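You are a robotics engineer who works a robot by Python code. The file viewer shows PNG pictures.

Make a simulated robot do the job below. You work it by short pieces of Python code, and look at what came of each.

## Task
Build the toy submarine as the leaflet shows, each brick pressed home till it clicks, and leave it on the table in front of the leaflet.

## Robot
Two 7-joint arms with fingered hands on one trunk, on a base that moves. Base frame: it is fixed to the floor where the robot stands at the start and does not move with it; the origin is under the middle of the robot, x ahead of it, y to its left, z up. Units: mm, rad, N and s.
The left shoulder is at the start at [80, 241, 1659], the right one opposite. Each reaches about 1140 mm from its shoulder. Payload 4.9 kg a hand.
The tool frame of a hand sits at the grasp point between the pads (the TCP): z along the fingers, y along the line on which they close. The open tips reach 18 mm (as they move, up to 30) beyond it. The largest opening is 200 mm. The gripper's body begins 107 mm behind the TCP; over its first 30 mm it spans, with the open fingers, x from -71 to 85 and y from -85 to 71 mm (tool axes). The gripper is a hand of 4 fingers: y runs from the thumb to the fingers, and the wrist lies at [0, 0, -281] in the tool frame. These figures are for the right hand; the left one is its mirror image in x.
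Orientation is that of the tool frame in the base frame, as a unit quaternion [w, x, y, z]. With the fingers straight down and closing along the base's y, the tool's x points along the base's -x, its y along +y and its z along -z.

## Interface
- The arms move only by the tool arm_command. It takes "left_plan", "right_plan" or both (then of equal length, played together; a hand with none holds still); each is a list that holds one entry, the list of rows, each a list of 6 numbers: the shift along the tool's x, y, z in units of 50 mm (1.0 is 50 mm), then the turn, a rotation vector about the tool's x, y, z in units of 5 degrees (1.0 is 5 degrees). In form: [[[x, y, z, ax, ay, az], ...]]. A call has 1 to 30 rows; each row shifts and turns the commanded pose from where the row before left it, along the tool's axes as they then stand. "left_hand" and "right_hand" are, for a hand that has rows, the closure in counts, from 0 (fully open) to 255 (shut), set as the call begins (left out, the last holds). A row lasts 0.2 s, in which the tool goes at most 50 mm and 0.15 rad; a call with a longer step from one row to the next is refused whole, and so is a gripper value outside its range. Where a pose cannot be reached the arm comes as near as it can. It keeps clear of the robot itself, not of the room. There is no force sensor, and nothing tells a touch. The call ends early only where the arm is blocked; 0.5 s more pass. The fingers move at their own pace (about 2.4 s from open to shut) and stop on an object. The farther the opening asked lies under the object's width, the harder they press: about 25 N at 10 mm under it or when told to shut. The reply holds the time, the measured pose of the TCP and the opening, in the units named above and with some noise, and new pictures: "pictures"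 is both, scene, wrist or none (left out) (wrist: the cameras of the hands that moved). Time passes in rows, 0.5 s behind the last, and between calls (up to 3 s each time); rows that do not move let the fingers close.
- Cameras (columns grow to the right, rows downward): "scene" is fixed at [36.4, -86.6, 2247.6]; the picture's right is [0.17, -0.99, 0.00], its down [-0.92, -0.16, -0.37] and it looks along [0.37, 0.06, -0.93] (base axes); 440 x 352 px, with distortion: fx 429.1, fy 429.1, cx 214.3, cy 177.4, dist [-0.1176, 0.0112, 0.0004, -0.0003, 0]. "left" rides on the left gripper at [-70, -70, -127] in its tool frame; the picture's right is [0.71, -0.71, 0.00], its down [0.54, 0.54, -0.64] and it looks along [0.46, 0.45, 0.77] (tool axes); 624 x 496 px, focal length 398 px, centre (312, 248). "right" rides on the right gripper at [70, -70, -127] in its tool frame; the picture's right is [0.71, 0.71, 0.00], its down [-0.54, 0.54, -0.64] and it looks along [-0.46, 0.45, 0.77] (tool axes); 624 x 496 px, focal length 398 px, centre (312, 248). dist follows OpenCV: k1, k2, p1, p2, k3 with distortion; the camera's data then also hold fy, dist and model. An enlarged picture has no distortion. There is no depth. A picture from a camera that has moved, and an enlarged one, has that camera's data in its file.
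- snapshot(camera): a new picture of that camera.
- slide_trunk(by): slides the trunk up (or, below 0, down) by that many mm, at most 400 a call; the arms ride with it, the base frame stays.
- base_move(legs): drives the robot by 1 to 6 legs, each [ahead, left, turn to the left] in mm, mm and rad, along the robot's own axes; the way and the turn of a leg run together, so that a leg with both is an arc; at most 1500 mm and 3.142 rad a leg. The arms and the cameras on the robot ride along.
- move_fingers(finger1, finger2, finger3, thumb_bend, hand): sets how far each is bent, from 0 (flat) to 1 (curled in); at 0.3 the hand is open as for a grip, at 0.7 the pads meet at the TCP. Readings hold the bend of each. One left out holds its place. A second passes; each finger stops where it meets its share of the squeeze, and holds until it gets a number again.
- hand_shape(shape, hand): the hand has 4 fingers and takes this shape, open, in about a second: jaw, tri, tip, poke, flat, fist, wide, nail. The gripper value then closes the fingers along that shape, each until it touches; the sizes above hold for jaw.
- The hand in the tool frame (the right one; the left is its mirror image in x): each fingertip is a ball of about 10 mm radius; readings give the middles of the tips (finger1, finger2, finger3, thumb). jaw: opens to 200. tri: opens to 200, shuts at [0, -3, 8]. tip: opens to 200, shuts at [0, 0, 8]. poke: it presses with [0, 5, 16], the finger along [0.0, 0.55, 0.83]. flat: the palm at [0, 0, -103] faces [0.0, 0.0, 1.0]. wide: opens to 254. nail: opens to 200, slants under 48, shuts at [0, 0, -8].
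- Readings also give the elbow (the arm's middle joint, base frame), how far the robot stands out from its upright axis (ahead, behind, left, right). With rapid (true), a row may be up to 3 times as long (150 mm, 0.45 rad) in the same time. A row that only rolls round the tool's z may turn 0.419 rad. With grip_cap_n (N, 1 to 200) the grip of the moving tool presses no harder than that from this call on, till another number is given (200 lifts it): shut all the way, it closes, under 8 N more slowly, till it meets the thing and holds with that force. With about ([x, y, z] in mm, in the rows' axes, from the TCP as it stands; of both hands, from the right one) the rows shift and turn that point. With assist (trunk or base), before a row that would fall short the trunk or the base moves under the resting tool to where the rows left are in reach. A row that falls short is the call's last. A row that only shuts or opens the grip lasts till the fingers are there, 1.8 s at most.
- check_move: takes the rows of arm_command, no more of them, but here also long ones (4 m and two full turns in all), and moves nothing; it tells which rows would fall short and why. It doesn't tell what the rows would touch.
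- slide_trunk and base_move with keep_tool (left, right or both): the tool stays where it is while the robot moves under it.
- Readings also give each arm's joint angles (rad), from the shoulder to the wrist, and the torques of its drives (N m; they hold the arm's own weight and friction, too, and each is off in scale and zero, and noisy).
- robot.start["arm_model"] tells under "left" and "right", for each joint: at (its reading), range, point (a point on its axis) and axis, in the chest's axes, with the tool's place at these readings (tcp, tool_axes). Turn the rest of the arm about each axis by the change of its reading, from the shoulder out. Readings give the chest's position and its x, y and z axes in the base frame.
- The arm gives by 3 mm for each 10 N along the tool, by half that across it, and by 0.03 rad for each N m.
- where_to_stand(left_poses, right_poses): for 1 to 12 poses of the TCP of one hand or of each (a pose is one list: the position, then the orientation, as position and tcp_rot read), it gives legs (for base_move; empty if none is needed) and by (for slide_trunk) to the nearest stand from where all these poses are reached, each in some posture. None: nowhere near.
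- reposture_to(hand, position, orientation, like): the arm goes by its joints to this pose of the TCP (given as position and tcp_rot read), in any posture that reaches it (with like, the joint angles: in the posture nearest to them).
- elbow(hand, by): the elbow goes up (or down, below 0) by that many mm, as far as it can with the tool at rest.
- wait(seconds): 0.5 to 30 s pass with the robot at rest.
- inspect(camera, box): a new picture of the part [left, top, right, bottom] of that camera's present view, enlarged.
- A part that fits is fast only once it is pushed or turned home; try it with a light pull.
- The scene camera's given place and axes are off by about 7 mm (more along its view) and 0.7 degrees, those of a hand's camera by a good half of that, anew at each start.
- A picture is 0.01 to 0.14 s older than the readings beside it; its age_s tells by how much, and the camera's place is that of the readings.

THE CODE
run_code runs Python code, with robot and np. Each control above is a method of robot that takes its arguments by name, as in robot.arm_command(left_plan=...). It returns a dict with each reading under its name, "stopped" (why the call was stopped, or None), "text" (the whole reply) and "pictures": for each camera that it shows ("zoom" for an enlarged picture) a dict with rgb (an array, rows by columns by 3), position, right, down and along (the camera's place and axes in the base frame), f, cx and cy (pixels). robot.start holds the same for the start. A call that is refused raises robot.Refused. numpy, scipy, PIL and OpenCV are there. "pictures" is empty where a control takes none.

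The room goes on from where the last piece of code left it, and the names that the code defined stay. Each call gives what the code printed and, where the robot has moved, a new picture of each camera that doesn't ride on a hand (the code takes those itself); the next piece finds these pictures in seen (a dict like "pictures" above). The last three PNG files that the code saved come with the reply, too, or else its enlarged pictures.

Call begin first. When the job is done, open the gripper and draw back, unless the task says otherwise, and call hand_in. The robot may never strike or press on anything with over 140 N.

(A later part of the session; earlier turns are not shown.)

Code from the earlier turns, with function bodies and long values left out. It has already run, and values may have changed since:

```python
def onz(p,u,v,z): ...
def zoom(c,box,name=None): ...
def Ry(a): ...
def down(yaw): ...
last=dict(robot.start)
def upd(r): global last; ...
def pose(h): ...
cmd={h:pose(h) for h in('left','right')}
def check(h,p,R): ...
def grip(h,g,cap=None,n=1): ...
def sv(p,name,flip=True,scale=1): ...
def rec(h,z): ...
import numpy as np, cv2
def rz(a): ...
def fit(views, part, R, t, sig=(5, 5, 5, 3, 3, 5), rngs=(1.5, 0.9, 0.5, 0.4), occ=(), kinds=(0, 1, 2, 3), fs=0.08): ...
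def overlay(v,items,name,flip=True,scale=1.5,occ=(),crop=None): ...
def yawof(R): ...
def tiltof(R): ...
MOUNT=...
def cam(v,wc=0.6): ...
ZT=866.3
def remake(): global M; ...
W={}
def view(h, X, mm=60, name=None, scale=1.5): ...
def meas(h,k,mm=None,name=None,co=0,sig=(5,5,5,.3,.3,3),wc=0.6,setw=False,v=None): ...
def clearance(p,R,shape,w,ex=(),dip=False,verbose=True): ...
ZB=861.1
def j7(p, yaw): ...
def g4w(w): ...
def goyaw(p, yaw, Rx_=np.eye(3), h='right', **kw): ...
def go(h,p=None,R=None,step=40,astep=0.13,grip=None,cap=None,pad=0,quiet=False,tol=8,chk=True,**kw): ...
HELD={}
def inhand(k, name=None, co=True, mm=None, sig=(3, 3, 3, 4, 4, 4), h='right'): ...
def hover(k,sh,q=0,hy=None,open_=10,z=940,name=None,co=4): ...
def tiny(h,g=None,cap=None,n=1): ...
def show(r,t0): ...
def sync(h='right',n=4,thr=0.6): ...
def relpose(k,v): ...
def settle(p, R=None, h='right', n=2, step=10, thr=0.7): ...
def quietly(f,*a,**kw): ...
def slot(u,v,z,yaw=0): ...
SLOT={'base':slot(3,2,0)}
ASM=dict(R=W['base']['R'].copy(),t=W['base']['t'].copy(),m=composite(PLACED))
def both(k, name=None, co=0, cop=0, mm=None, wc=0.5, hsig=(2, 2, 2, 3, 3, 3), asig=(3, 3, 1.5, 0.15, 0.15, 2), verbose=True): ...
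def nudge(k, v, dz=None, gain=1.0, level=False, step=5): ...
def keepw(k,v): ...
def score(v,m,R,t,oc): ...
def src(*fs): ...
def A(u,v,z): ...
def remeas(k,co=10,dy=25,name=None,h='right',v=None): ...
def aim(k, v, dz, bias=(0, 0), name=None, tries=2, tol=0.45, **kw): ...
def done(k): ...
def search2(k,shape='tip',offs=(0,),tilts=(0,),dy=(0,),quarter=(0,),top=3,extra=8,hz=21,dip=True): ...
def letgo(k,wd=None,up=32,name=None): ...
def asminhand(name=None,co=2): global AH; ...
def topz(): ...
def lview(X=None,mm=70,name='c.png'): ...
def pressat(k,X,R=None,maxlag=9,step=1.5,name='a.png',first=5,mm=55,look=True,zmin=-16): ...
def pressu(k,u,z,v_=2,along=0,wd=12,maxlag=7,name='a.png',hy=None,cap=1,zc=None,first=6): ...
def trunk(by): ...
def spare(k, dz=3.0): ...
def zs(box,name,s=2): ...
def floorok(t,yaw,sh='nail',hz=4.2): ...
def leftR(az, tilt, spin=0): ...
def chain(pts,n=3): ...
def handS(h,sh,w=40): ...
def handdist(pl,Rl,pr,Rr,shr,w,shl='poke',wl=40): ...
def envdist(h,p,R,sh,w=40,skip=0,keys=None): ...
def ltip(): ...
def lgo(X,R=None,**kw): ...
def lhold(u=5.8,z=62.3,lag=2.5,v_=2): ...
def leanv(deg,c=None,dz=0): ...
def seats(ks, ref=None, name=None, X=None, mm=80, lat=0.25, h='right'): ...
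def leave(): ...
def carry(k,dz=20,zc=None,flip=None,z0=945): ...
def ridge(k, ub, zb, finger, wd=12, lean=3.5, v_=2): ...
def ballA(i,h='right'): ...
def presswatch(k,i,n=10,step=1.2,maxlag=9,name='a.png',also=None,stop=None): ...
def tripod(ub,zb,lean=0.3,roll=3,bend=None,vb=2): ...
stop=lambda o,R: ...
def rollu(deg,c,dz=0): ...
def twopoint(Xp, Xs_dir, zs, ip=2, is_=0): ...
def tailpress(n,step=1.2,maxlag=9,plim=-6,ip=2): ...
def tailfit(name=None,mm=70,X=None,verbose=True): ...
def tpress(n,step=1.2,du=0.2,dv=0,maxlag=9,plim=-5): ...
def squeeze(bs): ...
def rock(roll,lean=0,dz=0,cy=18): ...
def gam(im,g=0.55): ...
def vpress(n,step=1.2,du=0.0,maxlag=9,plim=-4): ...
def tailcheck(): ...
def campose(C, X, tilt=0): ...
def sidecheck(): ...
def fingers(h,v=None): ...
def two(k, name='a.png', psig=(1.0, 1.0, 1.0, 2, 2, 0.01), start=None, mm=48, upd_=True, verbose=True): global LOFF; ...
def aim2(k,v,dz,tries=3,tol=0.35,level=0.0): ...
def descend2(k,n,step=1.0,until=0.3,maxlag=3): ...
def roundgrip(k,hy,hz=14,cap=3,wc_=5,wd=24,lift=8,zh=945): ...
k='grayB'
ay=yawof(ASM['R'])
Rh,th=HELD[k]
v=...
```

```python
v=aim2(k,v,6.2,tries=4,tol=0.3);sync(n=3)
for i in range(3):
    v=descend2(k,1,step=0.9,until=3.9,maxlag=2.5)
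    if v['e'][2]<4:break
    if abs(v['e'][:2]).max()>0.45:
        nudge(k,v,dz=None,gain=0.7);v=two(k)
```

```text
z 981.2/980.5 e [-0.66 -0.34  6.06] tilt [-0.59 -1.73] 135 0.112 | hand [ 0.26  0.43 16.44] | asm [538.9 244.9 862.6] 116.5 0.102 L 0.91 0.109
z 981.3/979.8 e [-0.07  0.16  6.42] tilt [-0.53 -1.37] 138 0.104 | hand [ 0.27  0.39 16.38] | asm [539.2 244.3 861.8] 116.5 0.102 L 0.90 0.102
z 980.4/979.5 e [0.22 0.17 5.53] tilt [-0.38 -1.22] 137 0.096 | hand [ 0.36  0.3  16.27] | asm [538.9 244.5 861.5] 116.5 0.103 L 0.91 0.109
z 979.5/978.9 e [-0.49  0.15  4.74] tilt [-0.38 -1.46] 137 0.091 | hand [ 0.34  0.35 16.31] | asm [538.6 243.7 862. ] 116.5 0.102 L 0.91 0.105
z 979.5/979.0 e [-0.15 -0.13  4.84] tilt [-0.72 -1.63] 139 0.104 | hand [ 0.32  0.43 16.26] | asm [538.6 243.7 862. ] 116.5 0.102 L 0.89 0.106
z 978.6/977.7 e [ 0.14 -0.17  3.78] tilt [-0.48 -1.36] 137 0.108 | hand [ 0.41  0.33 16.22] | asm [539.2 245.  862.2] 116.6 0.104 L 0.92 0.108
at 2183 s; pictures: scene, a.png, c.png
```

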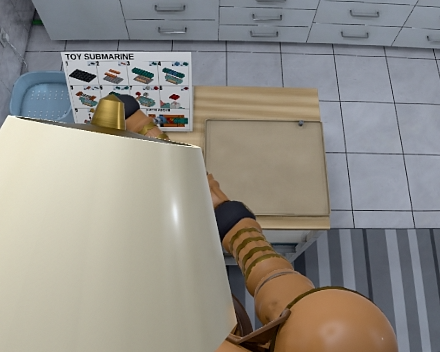

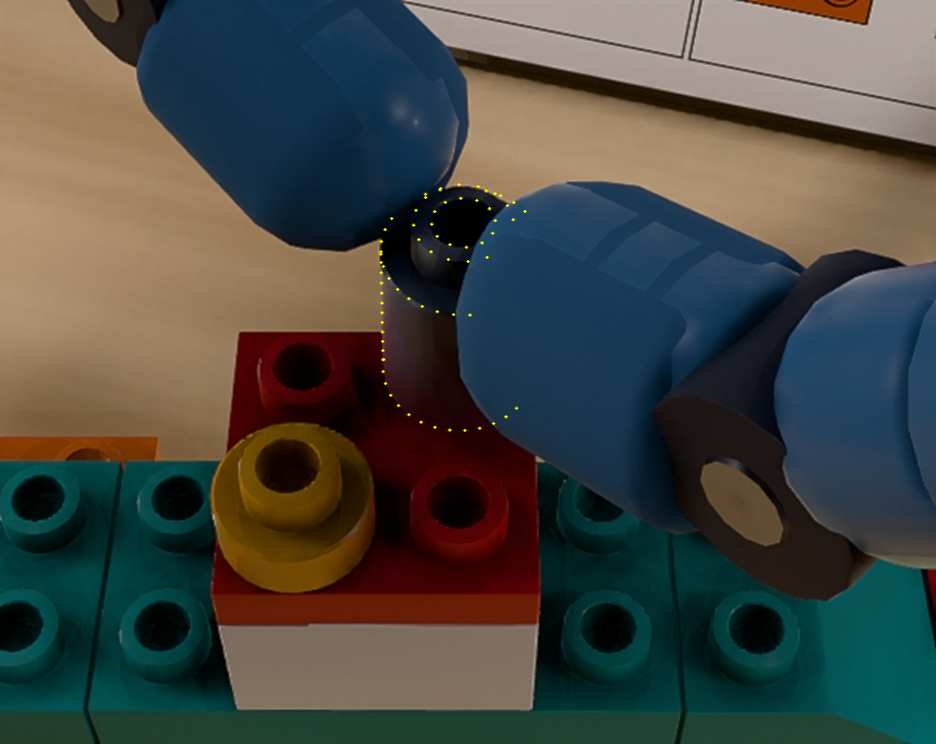

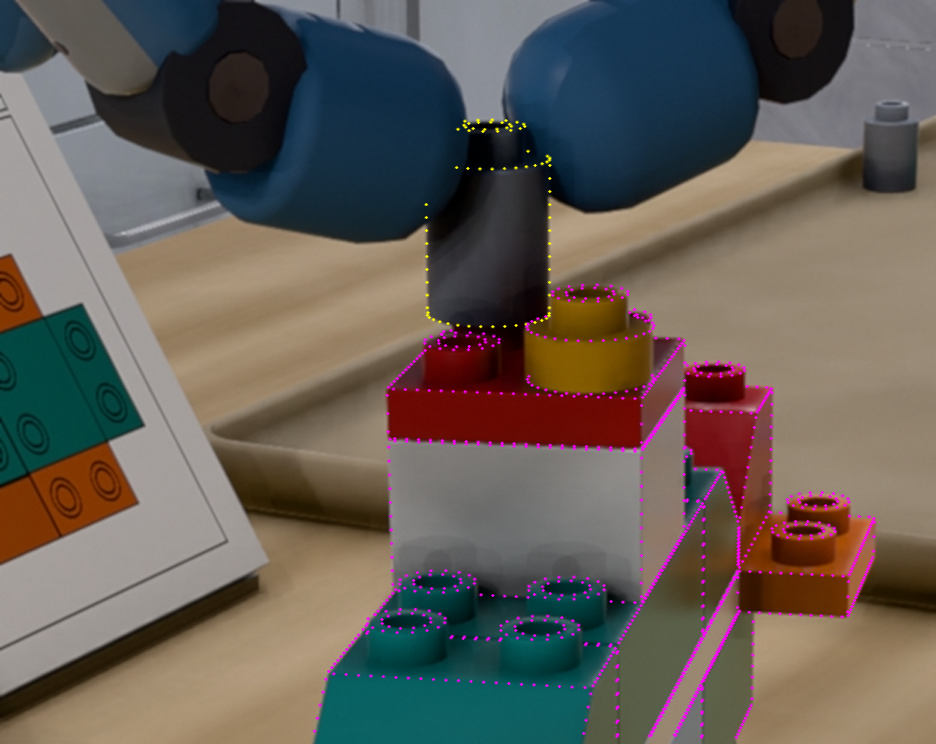

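```python
for i in range(10):
    v=descend2(k,1,step=0.8,until=-1,maxlag=9);lag=pose('right')[0][2]-cmd['right'][0][2]
    if abs(v['tl']).max()>4.5 or (lag>2.0 and v['e'][2]<0.4) or lag>3.5:break
show(last,0)
```

```text
z 977.8/977.2 e [ 0.15 -0.38  3.2 ] tilt [-0.22 -1.25] 135 0.095 | hand [ 0.32  0.31 16.35] | asm [538.3 244.6 861.7] 116.6 0.1 L 0.94 0.107
z 977.0/976.0 e [ 0.19 -0.18  3.2 ] tilt [ 0.62 -0.41] 139 0.093 | hand [ 0.46 -0.07 16.12] | asm [538.5 244.7 861.2] 116.6 0.11 L 0.93 0.105
z 976.2/975.5 e [ 0.15 -0.27  2.76] tilt [ 0.94 -1.43] 138 0.115 | hand [ 0.73  0.13 16.09] | asm [538.5 244.9 861.1] 116.5 0.108 L 0.91 0.103
z 975.4/977.0 e [ 0.15 -0.33  2.33] tilt [ 2.22 -0.82] 128 0.081 | hand [ 0.77 -0.18 16.03] | asm [539.1 244.4 862.1] 116.5 0.105 L 0.91 0.109
z 974.6/976.5 e [ 0.14 -0.06  1.96] tilt [ 1.09 -0.86] 123 0.111 | hand [ 0.63 -0.08 15.85] | asm [538.9 244.9 861.9] 116.6 0.099 L 0.93 0.107
z 973.8/974.0 e [ 0.17 -0.31  0.52] tilt [ 2.22 -0.13] 119 0.107 | hand [ 0.59 -0.3  15.86] | asm [538.6 244.7 861.8] 116.6 0.103 L 0.91 0.106
z 973.0/973.5 e [ 0.15 -0.03  0.12] tilt [1.42 0.2 ] 116 0.108 | hand [ 0.43 -0.34 15.69] | asm [538.7 244.7 861.8] 116.6 0.12 L 0.92 0.104
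z 972.2/973.5 e [ 0.13 -0.04  0.17] tilt [1.3  0.29] 113 0.101 | hand [ 0.41 -0.32 15.68] | asm [539.3 244.6 861.5] 116.7 0.097 L 0.93 0.107
z 971.4/972.6 e [ 0.18 -0.23 -0.18] tilt [ 0.88 -0.59] 116 0.127 | hand [ 0.57 -0.11 15.49] | asm [539.7 244.6 861.4] 116.7 0.112 L 0.91 0.109
z 970.6/972.2 e [ 0.07 -0.1  -0.16] tilt [ 0.16 -0.75] 123 0.103 | hand [ 0.49  0.05 15.15] | asm [539.5 244.  861.7] 116.7 0.107 L 0.94 0.103
  t 2187.6 w 10.7 f2 (14.5 -9.2) th (-13.8 -8.3) f1 (132 -2) z 972.2
at 2188 s; pictures: scene, a.png, c.png
```

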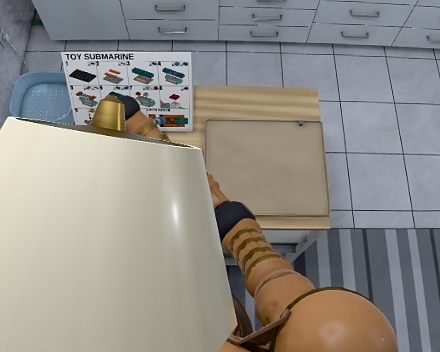

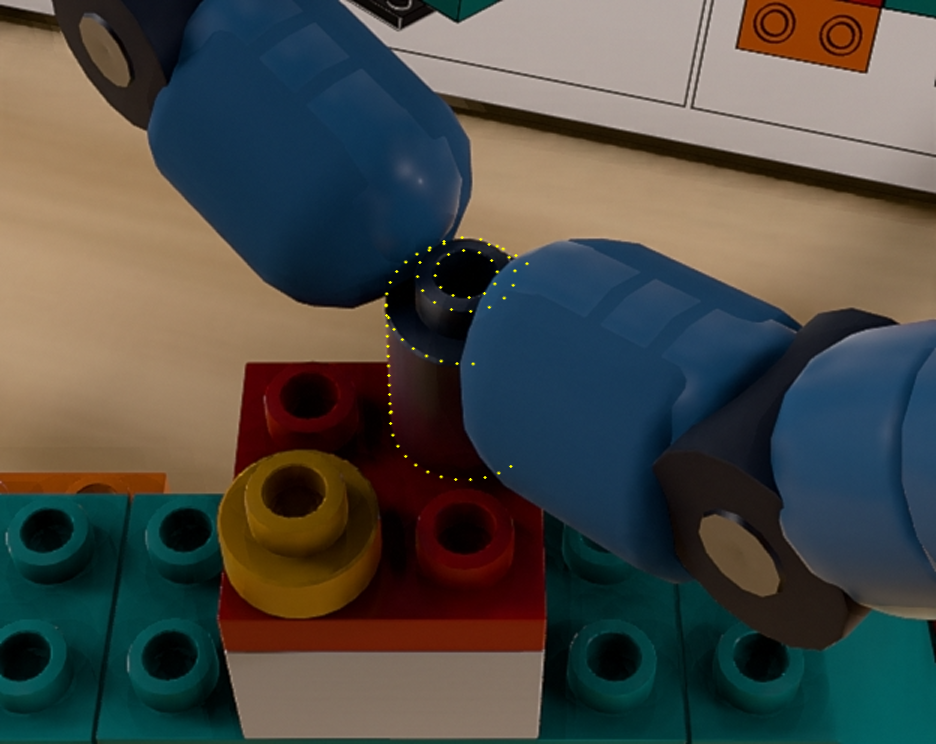

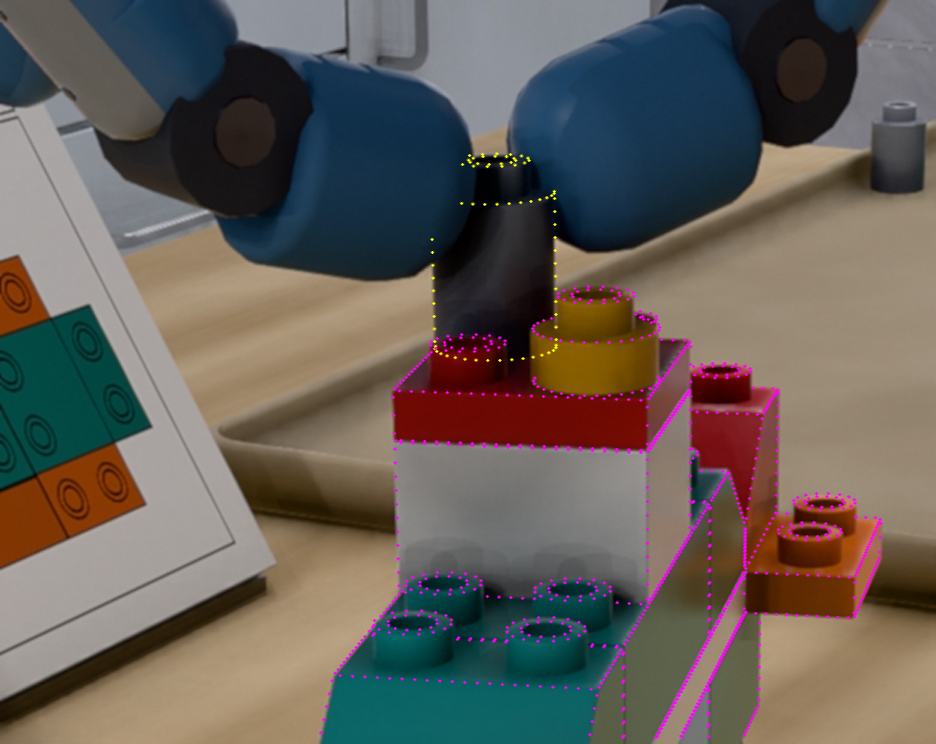

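```python
v=descend2(k,1,step=0.8,until=-1,maxlag=9)
def release_round(k,up=30):
    lag=pose('right')[0][2]-cmd['right'][0][2]
    go('right',cmd['right'][0]+[0,0,max(0,lag-0.8)],quiet=True,pad=1)
    r=grip('right',g4w(28),cap=3,n=5);show(r,0)
    go('right',cmd['right'][0]+[0,0,up],step=5,pad=1,quiet=True);grip('right',g4w(44),cap=3,n=4)
    return two(k,start=0.2,psig=(.4,.4,2,3,3,.01))
v=release_round(k,24)
```

```text
z 969.8/972.1 e [ 0.13 -0.37 -0.23] tilt [ 0.01 -0.76] 122 0.125 | hand [ 0.49 -0.03 14.94] | asm [539.4 244.  861.8] 116.7 0.115 L 0.92 0.106
  t 2190.8 w 28.1 f2 (24.5 -7.6) th (-23.3 -7.9) f1 (144 -12) z 971.8
z 995.3/993.4 e [ 0.22 -0.12 -0.18] tilt [ 0.23 -0.3 ] 176 0.121 | hand [ 0.49 -0.03 14.94] | asm [539.6 244.4 861.7] 116.6 0.102 L 0.92 0.105
at 2194 s; pictures: scene, a.png, c.png
```

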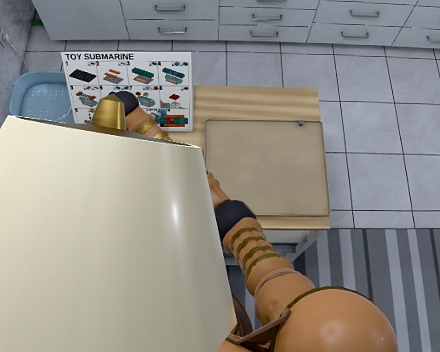

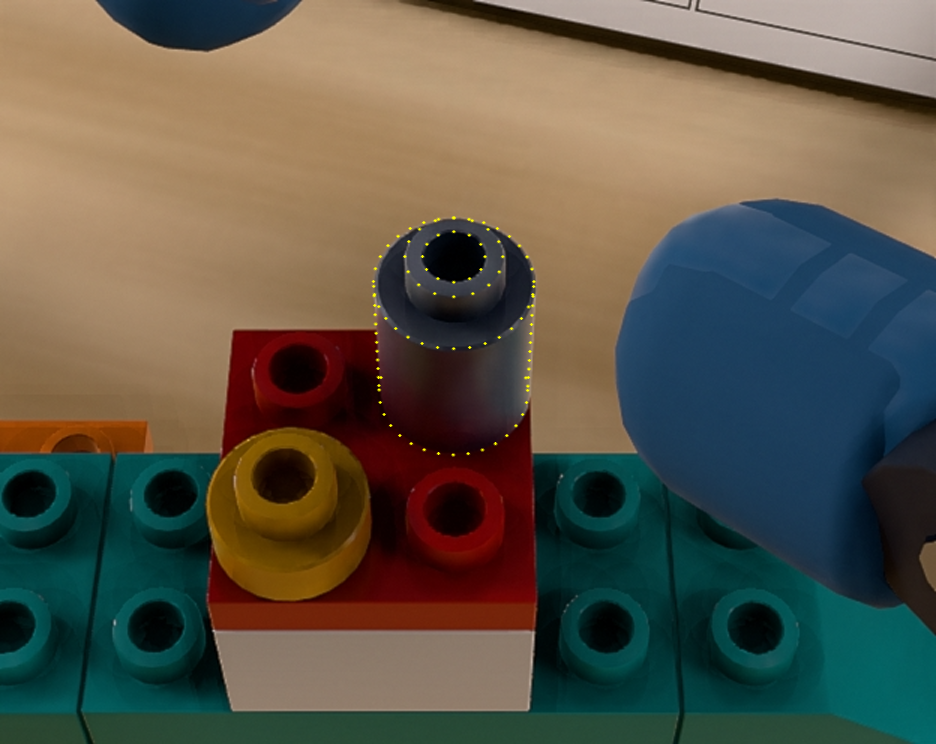

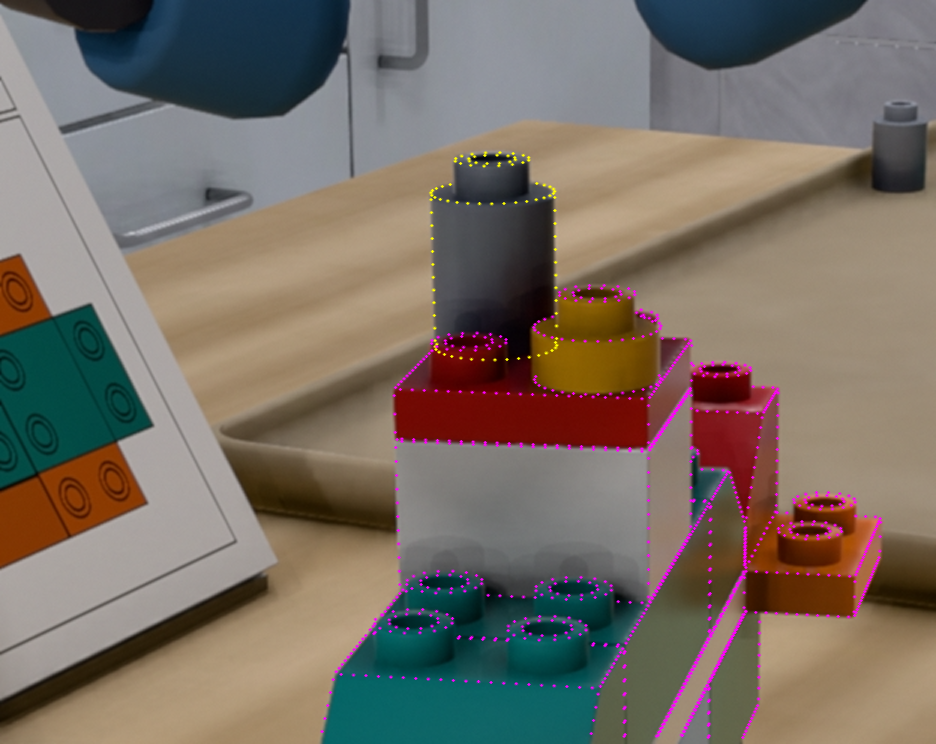

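```python
done(k);leave();go('right',[680,-180,950],quiet=True);trunk(-62)
am_=robot.start['arm_model']['right'];print(am_.keys() if hasattr(am_,'keys') else type(am_),last['trunk travel left (down, up)'])
sh=np.array(last['chest position'])+(np.array([80,-241,1659])-np.array(robot.start['chest position']));k='grayA'
print(sh,np.linalg.norm(W[k]['t']+[0,0,14+281]-sh))
check('right',W[k]['t']+[0,0,14],down(-100))
```

```text
left [-0.1  0.2  0.1] right [ 1.9  1.7 -2.2] chest [-25.5, 1.7, 1535.4] [-0.653, -0.546, 1.243, 2.121, 0.955, -1.742, -1.951] [0.072, 0.421, -0.239, 1.44, 0.103, -1.864, 0.066]
dict_keys(['at', 'range', 'point', 'axis', 'slides', 'tcp', 'tool_axes']) [-549.0, 291.0]
[  82.5 -236.6 1532.9] 828.8633668571472
every row is in reach
right fingertips at the last pose, as now bent (base frame): [[847.0, -130.0, 892.0], [854.0, -279.0, 888.0], [797.0, -417.0, 893.0], [791.0, -268.0, 888.0]]
at 2201 s; pictures: scene
```

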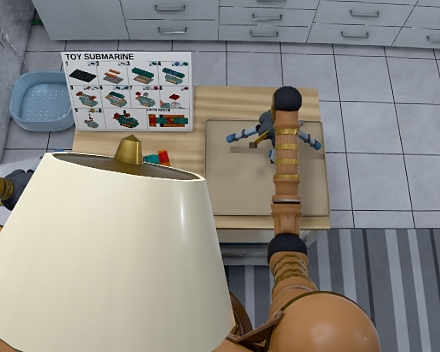

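```python
goyaw([770,-240,938],-100,quiet=True);trunk(-38)
sh=np.array(last['chest position'])+(np.array([80,-241,1659])-np.array(robot.start['chest position']));print(np.linalg.norm(W[k]['t']+[0,0,14+281]-sh))
roundgrip(k,-100,hz=13.5,zh=936)
```

```text
left [0.3 0.  0.3] right [-1.1 -0.7  1.2] chest [-25.5, 1.8, 1498.3] [-0.702, -0.55, 1.325, 2.182, 0.997, -1.812, -1.897] [0.091, 0.634, -0.157, 1.148, 0.099, -1.794, 0.225]
812.911688130358
grayA [ 823.16 -274.56  866.39] yaw -0.00 tilt [0.   0.01] 102 0.079 [0.11 0.15 0.29]
  clear: [('rim1', 6.2, (0, 21)), ('rim2', 30.9, (-128, 0)), ('rim0', 199.2, (143, 0)), ('leaflet', 233.7, (143, 0))]
hand to part [ 0.03 -0.6  27.45]
before [ 0.7   0.4  14.45]
  t 0.0 w 24.7 f2 (22.4 -7.7) th (-21.9 -7.9) f1 (145 -12) z 881.0
  t 2.1 w 9.5 f2 (16.9 -7.8) th (-12.8 -6.7) f1 (132 -2) z 881.0
  t 2.8 w 9.5 f2 (16.9 -7.8) th (-12.8 -6.7) f1 (132 -2) z 881.0
closed [ 0.7   2.44 14.53] [ 0.26 -0.48]
  t 3.8 w 9.4 f2 (16.9 -7.8) th (-12.8 -6.7) f1 (132 -2) z 888.3
in hand grayA [ 0.74  2.61 14.69] rel yaw 100.08 tilt(world) [ 0.21 -1.19] z 873.5 {'n': 69, 'med': 0.05, 'sd': array([0.32, 0.36, 0.58, 0.5 , 0.5 , 0.01])}
  t 5.8 w 9.4 f2 (16.9 -7.8) th (-12.8 -6.7) f1 (132 -2) z 888.3
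in hand grayA [ 0.7   2.67 14.77] rel yaw 100.08 tilt(world) [ 0.22 -1.21] z 873.4 {'n': 69, 'med': 0.05, 'sd': array([0.33, 0.36, 0.58, 0.5 , 0.5 , 0.01])}
at 2216 s; pictures: scene, a.png, b.png, c.png
```

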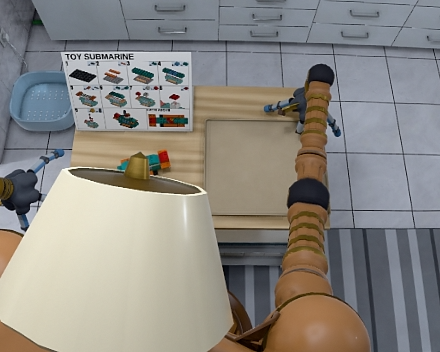

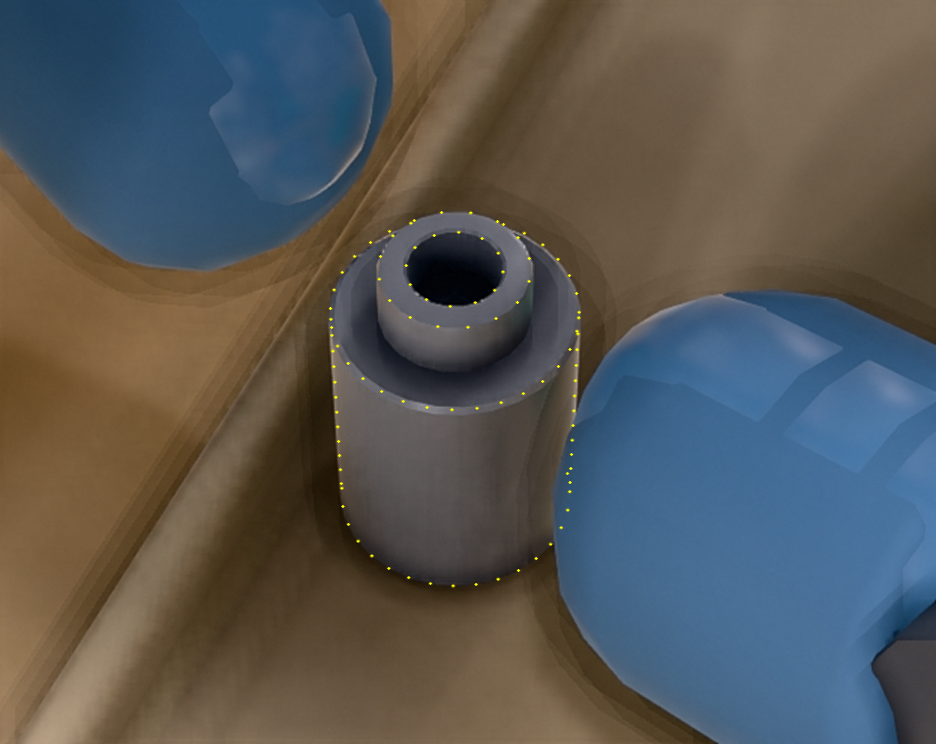

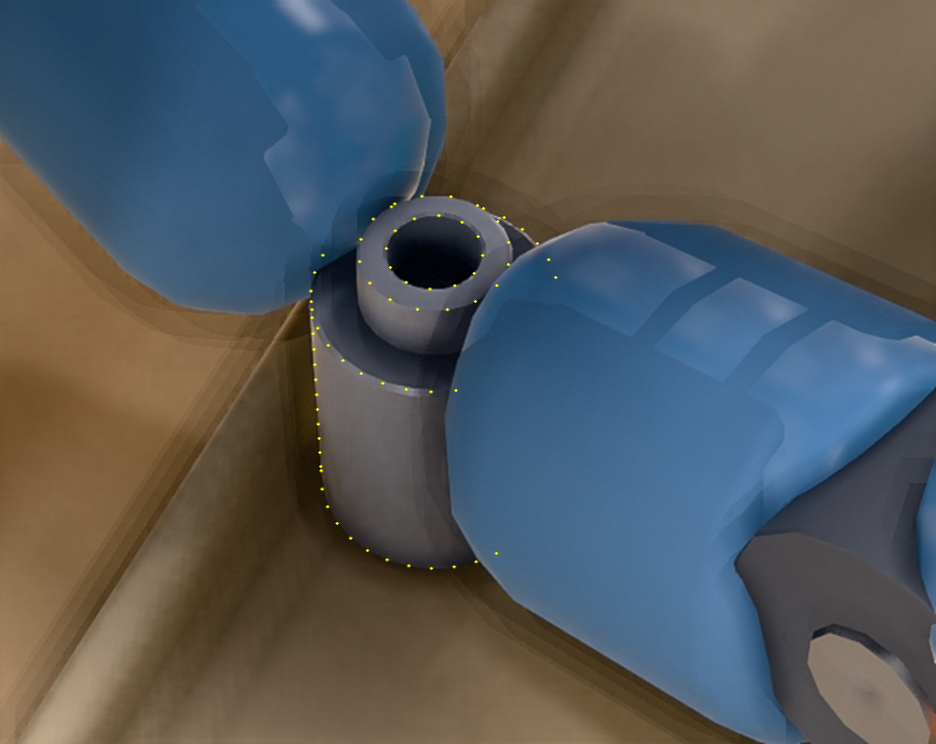

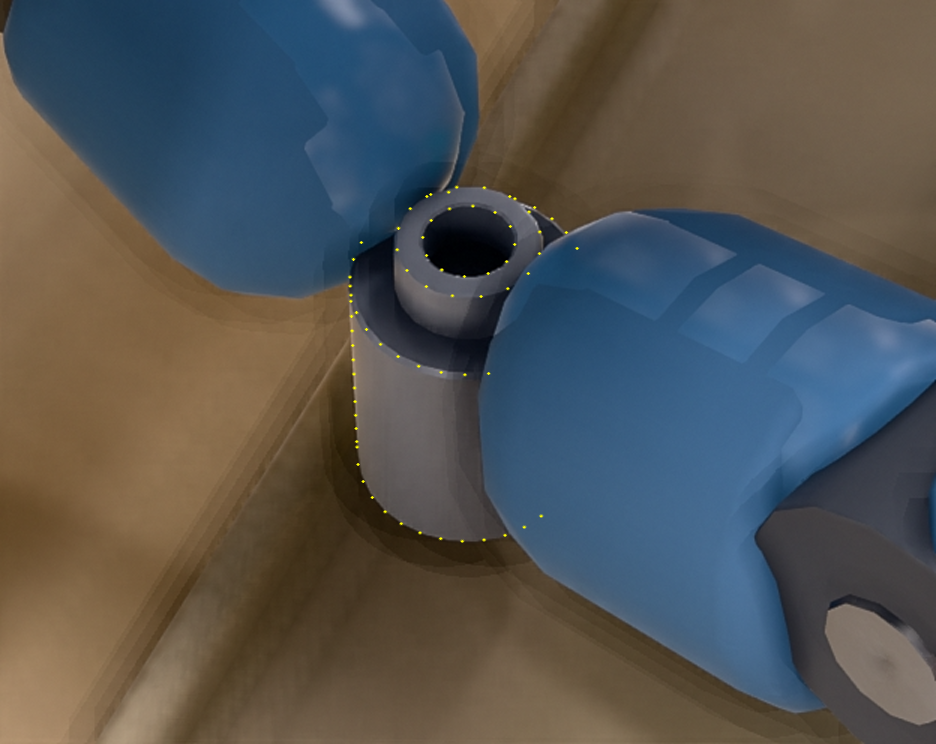

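```python
p=cmd['right'][0];go('right',[p[0],p[1],922],step=12,quiet=True);goyaw([700,-180,928],-80,step=25,astep=0.1,quiet=True)
trunk(120);v=inhand(k,co=False,sig=(2,2,2,3,3,1))
SLOT[k]=slot(2.5,1.5,115.2,0);ay=yawof(ASM['R']);carry(k,16,flip=ay-135,z0=960,zc=ZB+115.2+3.4+16+16);spare(k)
v=both(k,co=4,hsig=(1,1,1,2,2,1))
for i in range(3):v=two(k,psig=(2,2,2,3,3,.01))
```

```text
left [-0.2 -0.2 -0.1] right [-0.2  1.1  0.9] chest [-27.0, 1.3, 1617.2] [-0.595, -0.536, 1.117, 1.967, 0.892, -1.588, -2.056] [0.065, 0.452, -0.253, 1.148, 0.117, -1.604, -0.003]
in hand grayA [ 0.39  3.79 13.87] rel yaw 100.10 tilt(world) [-0.55 -0.77] z 915.0 {'n': 18, 'med': 0.07, 'sd': array([0.95, 1.04, 1.39, 1.96, 1.67, 0.01])}
hy -18.441404197709033 [('grayB', 13.6), ('yel', 30.6), ('redpl', 32.7)] [-0.463, 0.597, -0.525, 1.187, 0.302, -1.723, -0.291]
spare [(98.5, 'slA'), (108.1, 'slR')] [143.3, -0.8, -11.0] [-146.1, -0.2, -13.7]
z 1006.2/1006.0 e [-1.84  0.37 15.65] yaw 0.00 tilt [-0.89 -0.03] | hand [ 0.19  3.83 13.68] 29 0.129 | asm [538.11 245.05 861.78] 116.60 [-0.35  0.48] 1031 0.129
z 1006.2/1006.0 e [-1.44 -0.05 16.11] tilt [-2.88 -0.86] 45 0.1 | hand [ 0.15  4.42 13.31] | asm [538.  244.9 861.7] 116.6 0.096 L 0.90 0.118
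z 1006.2/1006.0 e [-1.03  0.03 16.22] tilt [-2.68 -1.81] 47 0.094 | hand [ 0.49  4.63 13.2 ] | asm [538.  244.9 861.8] 116.6 0.095 L 0.90 0.12
z 1006.2/1006.0 e [-1.13 -0.07 16.02] tilt [-2.95 -1.43] 44 0.101 | hand [ 0.36  4.64 13.4 ] | asm [538.  244.9 861.8] 116.6 0.095 L 0.90 0.124
at 2230 s; pictures: scene, a.png, c.png
```

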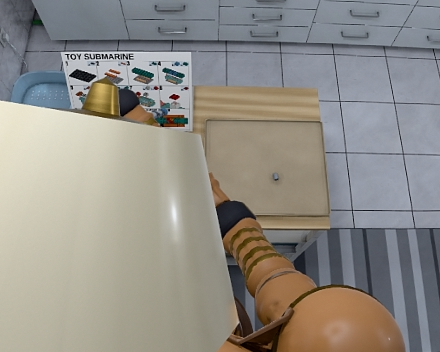

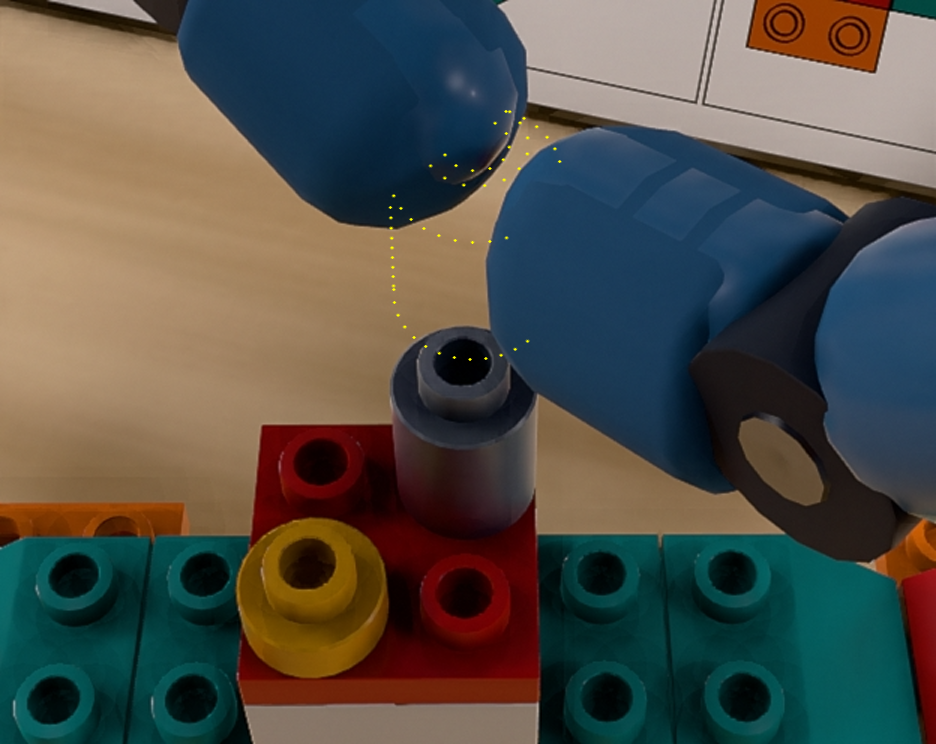

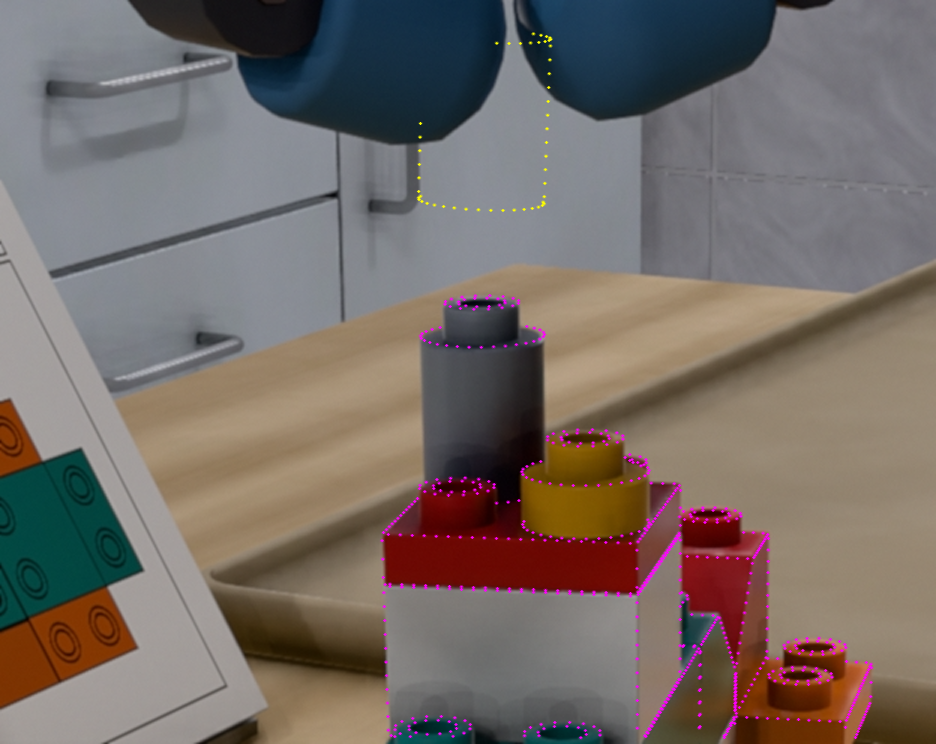

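```python
HELD.clear();grip('right',g4w(40),cap=3,n=4);leave()
z=zoom('scene',[246,153,306,201]);sv(z,'b.png',False,1.5)
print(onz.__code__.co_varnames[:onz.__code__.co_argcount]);
s=z;d=s['along']+np.array(s['right'])*(z['rgb'].shape[1]/2-s['cx'])/s['f']+np.array(s['down'])*(z['rgb'].shape[0]/2-s['cy'])/s['f'];X=s['position']+d*(ZT+8-s['position'][2])/d[2];print(X)
goyaw([X[0],X[1],945],-90,quiet=True,pad=2);v=view('right',X,45,'a.png')
```

```text
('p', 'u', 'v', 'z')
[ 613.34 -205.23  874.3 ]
at 2238 s; pictures: scene, b.png, a.png
```

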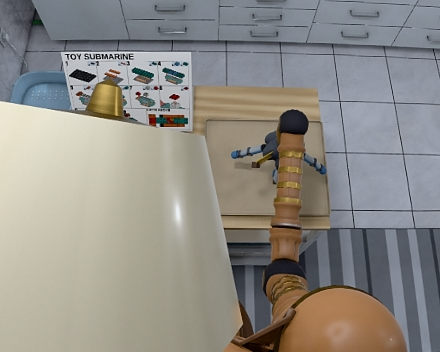

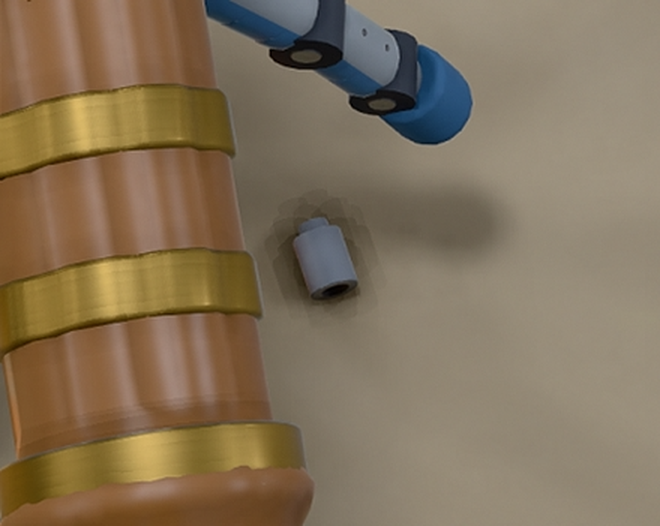

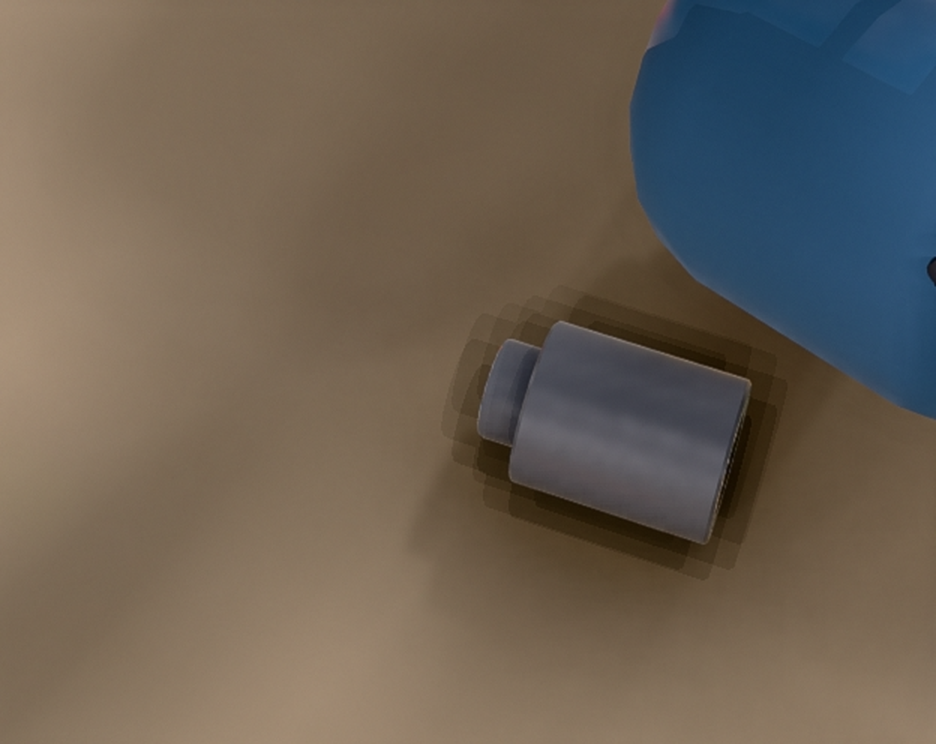

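```python
z0=zoom('scene',[246,153,306,201])
goyaw([560,-20,1000],-65,quiet=True);tiny('right',cap=15)
upd(robot.hand_shape(shape='tip',hand='right'));grip('right',g4w(60),cap=15,n=4)
upd(robot.move_fingers(finger1=0.9,hand='right'));upd(robot.wait(seconds=3));print(last['right_fingertips'],last['right_bend'])
upd(robot.move_fingers(finger1=1.0,hand='right'));upd(robot.wait(seconds=2));print(last['right_fingertips'],last['right_bend'])
lview(cmd['right'][0]+[0,0,60],170);s=robot.snapshot(camera='right')['pictures']['right'];sv(s,'a.png',True,1.5)
```

```text
[[24.0, -0.8, 11.8], [-0.3, 39.8, 7.9], [-146.3, -0.4, -12.9], [-0.3, -39.7, 7.6]] [0.63, 0.58, 0.0, 0.58]
[[-27.2, -0.1, -37.4], [-0.3, 39.8, 7.9], [-146.3, -0.4, -12.9], [-0.3, -39.7, 7.6]] [0.92, 0.58, 0.0, 0.58]
at 2252 s; pictures: scene, c.png, a.png
```

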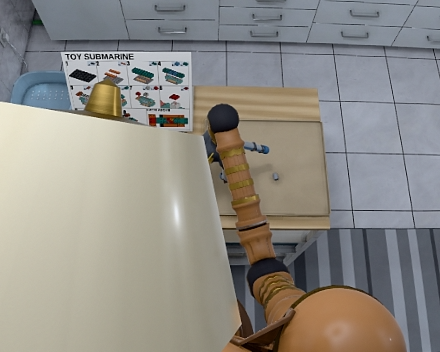

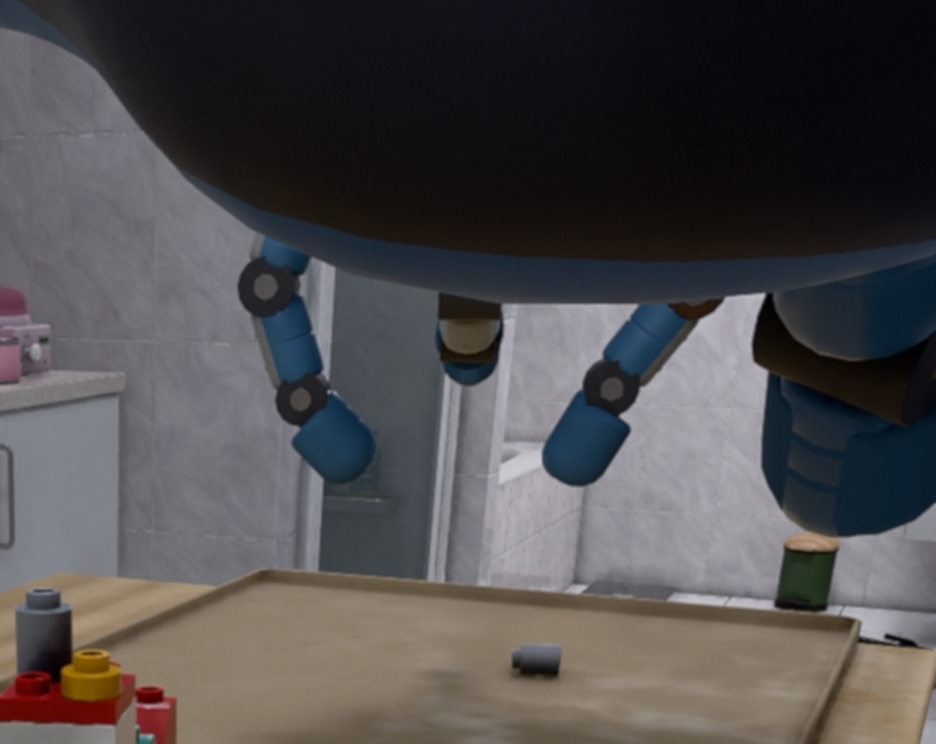

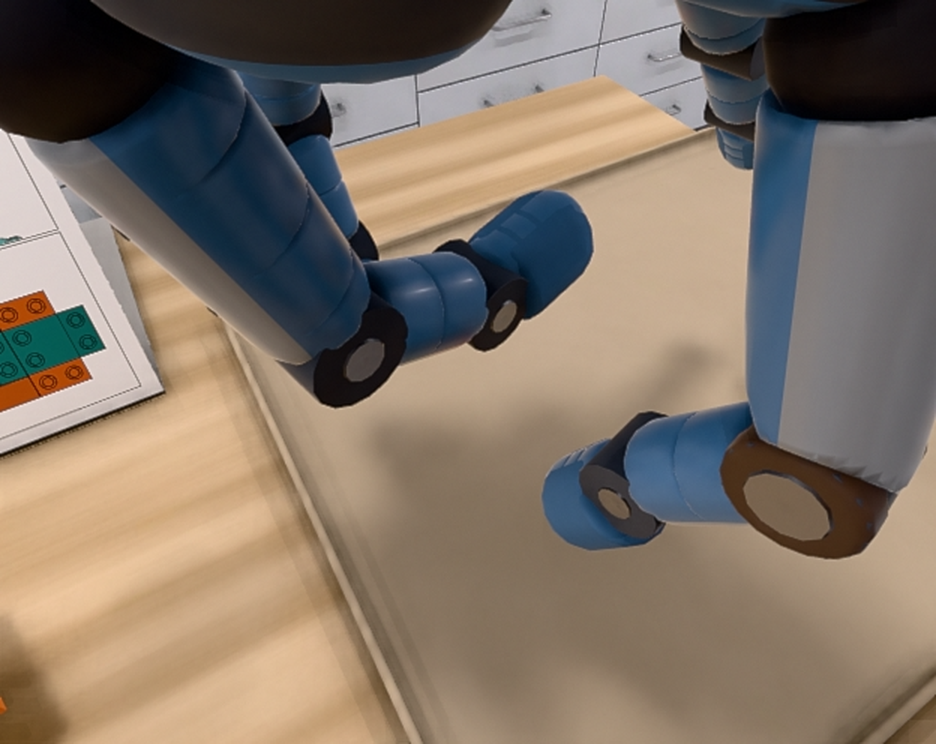

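```python
upd(robot.wait(seconds=2));print(last['right_fingertips'],last['right_bend'])
s=cam(rec('right',robot.snapshot(camera='right')['pictures']['right']));sv(s,'a.png',True,1.5)
def toolray(px,py,y=-12):
    u,v_=623.5-px/1.5,495.5-py/1.5;d=MOUNT['right'][1]@np.array([(u-312)/398.4,(v_-248)/398.4,1]);C=MOUNT['right'][0];return C+d*(y-C[1])/d[1]
print('knuckles at .92',toolray(365,358),toolray(505,315),'thumb side check')
z=zoom('scene',[290,80,360,240]);sv(z,'b.png',False,1.0)
print(z['rgb'].shape)
```

```text
[[-26.5, -0.5, -56.1], [-0.3, 39.8, 7.9], [-146.3, -0.4, -12.9], [-0.3, -39.7, 7.6]] [1.0, 0.58, 0.0, 0.58]
knuckles at .92 [ 38.07 -12.   -52.53] [  1.34 -12.   -37.04] thumb side check
(351, 440, 3)
at 2254 s; pictures: scene, a.png, b.png
```

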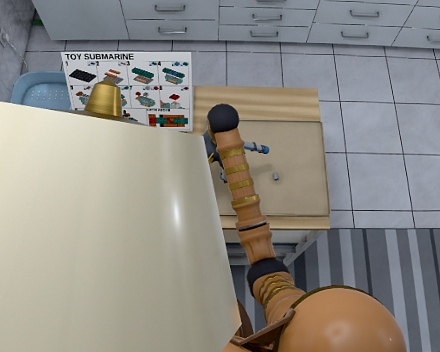

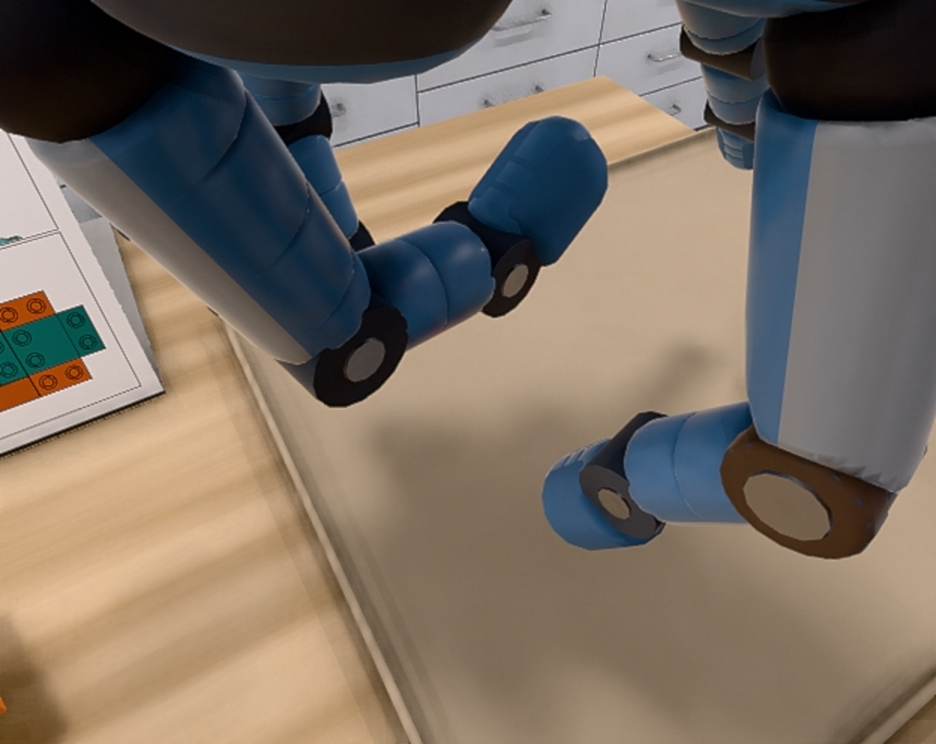

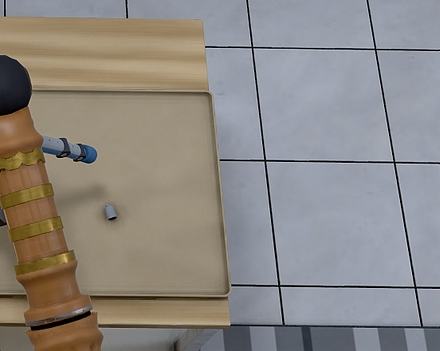

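```python
k='grayA';m=M['round']
upd(robot.move_fingers(finger2=0.62,thumb_bend=0.62,hand='right'))
X=np.array([613.,-205,ZT+7.7]);goyaw([X[0],X[1],940],-150,quiet=True,pad=2)
def lying(X,yaw,name='a.png',co=10,dy=24,wc=0.5,zs=0.5):
    # X: middle of the body; yaw: direction of the stud
    v=cam(view('right',X,30),wc);oc=fingers('right',v)[3:];best=None
    for d in np.arange(-dy,dy+.1,6 if dy>6 else 3):
        R0=rz(yaw+d)@Ry(90);t0=X-R0[:,2]*9.6
        for a in np.arange(-co,co+.1,1.0):
            for b in np.arange(-co,co+.1,1.0):
                s=score(v,m,R0,t0+[a,b,0],oc)
                if best is None or s>best[0]:best=(s,R0,t0+[a,b,0])
    R,t,i=fit([v],m,best[1],best[2],sig=(3,3,zs,.3,.3,5),occ=oc,rngs=(2,1.5,1,.6,.4));c=t+R[:,2]*9.6;y=np.degrees(np.arctan2(R[1,2],R[0,2]))
    print('lying',c,'%.1f'%y,i['n'],i['med'],'sc %.2f'%score(v,m,R,t,oc),'in tool',v['R0'].T@(c-v['P0']))
    if name:overlay(v,[(m,R,t)],name,occ=oc)
    v['fit']=(R,t);return c,y,v
import time;t0=time.time();v=view('right',X,45,'b.png');print(last['right_fingertips'])
c,y,v=lying(X,25,co=8,dy=18);print(time.time()-t0)
```

```text
[[-26.7, 0.6, -57.4], [-1.3, 30.4, 8.4], [-146.3, -0.4, -12.9], [-0.2, -25.9, 5.1]]
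lying [ 605.14 -208.96  874.06] 26.9 29 0.106 sc 0.36 in tool [-8.57 -0.84 65.57]
9.372089147567749
at 2258 s; pictures: scene, b.png, a.png
```

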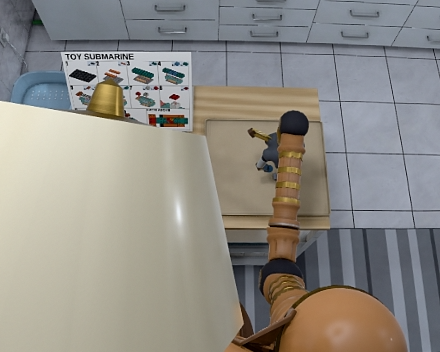

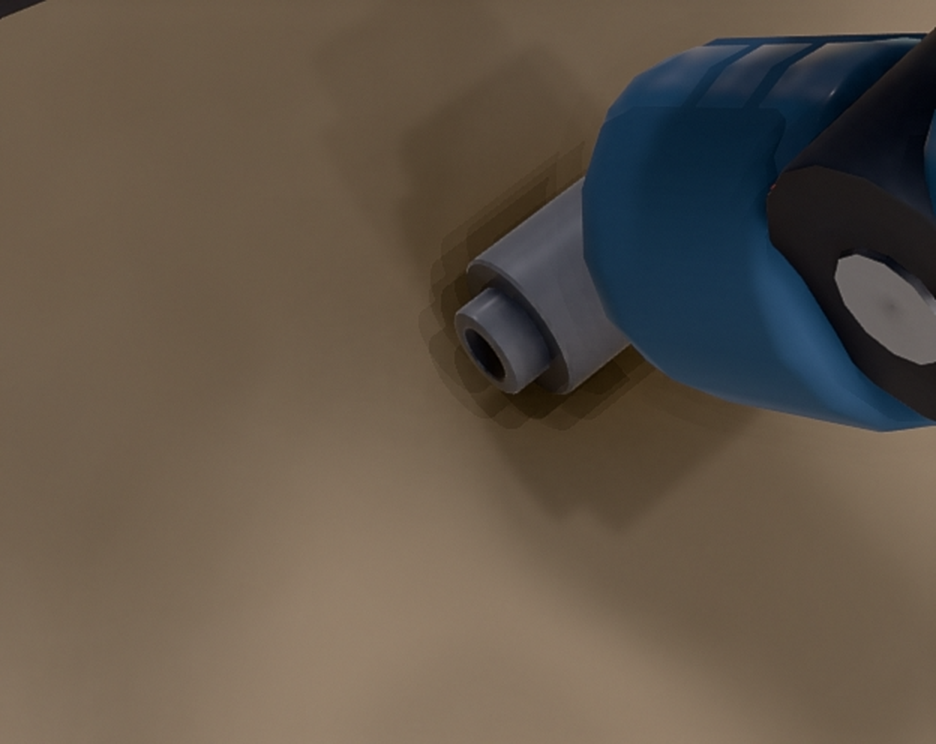

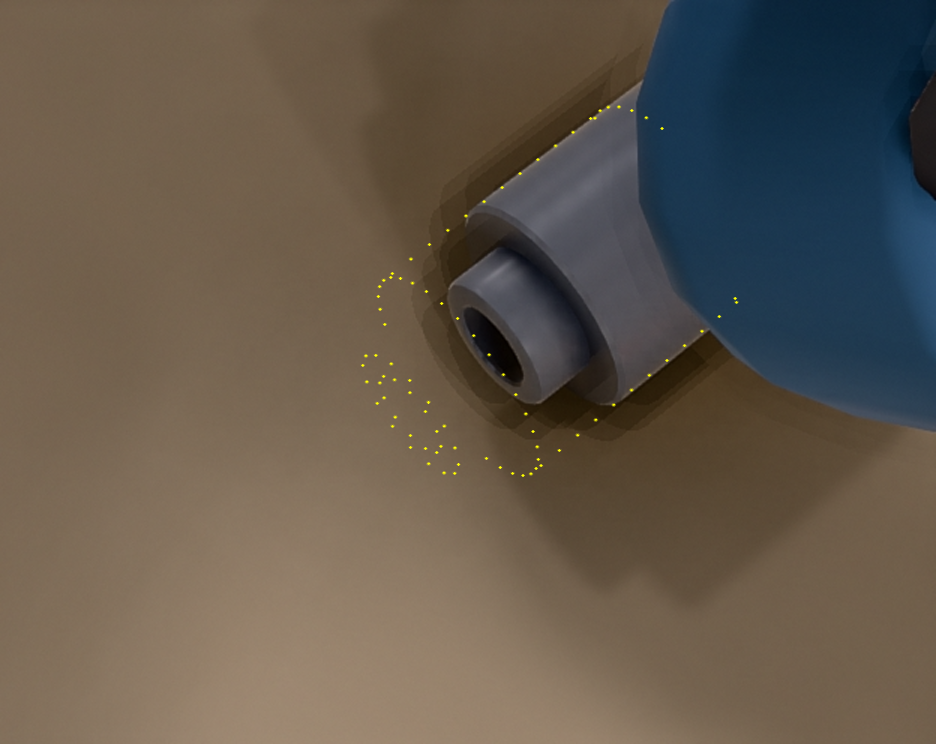

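```python
X=c-rz(y)@[8,0,0];goyaw([X[0],X[1],903],y-180,quiet=True,pad=2)
upd(robot.move_fingers(finger2=0.655,thumb_bend=0.655,hand='right'));upd(robot.wait(seconds=1));print(last['right_fingertips'])
c,y,v=lying(X,y,co=4,dy=3)
```

```text
[[-26.7, 0.6, -57.4], [0.0, 22.5, 8.3], [-146.3, -0.4, -12.9], [-0.1, -18.9, 4.9]]
lying [ 598.04 -211.75  873.98] 25.0 79 0.052 sc 0.87 in tool [ 0.2  -0.05 29.28]
at 2261 s; pictures: scene, a.png
```

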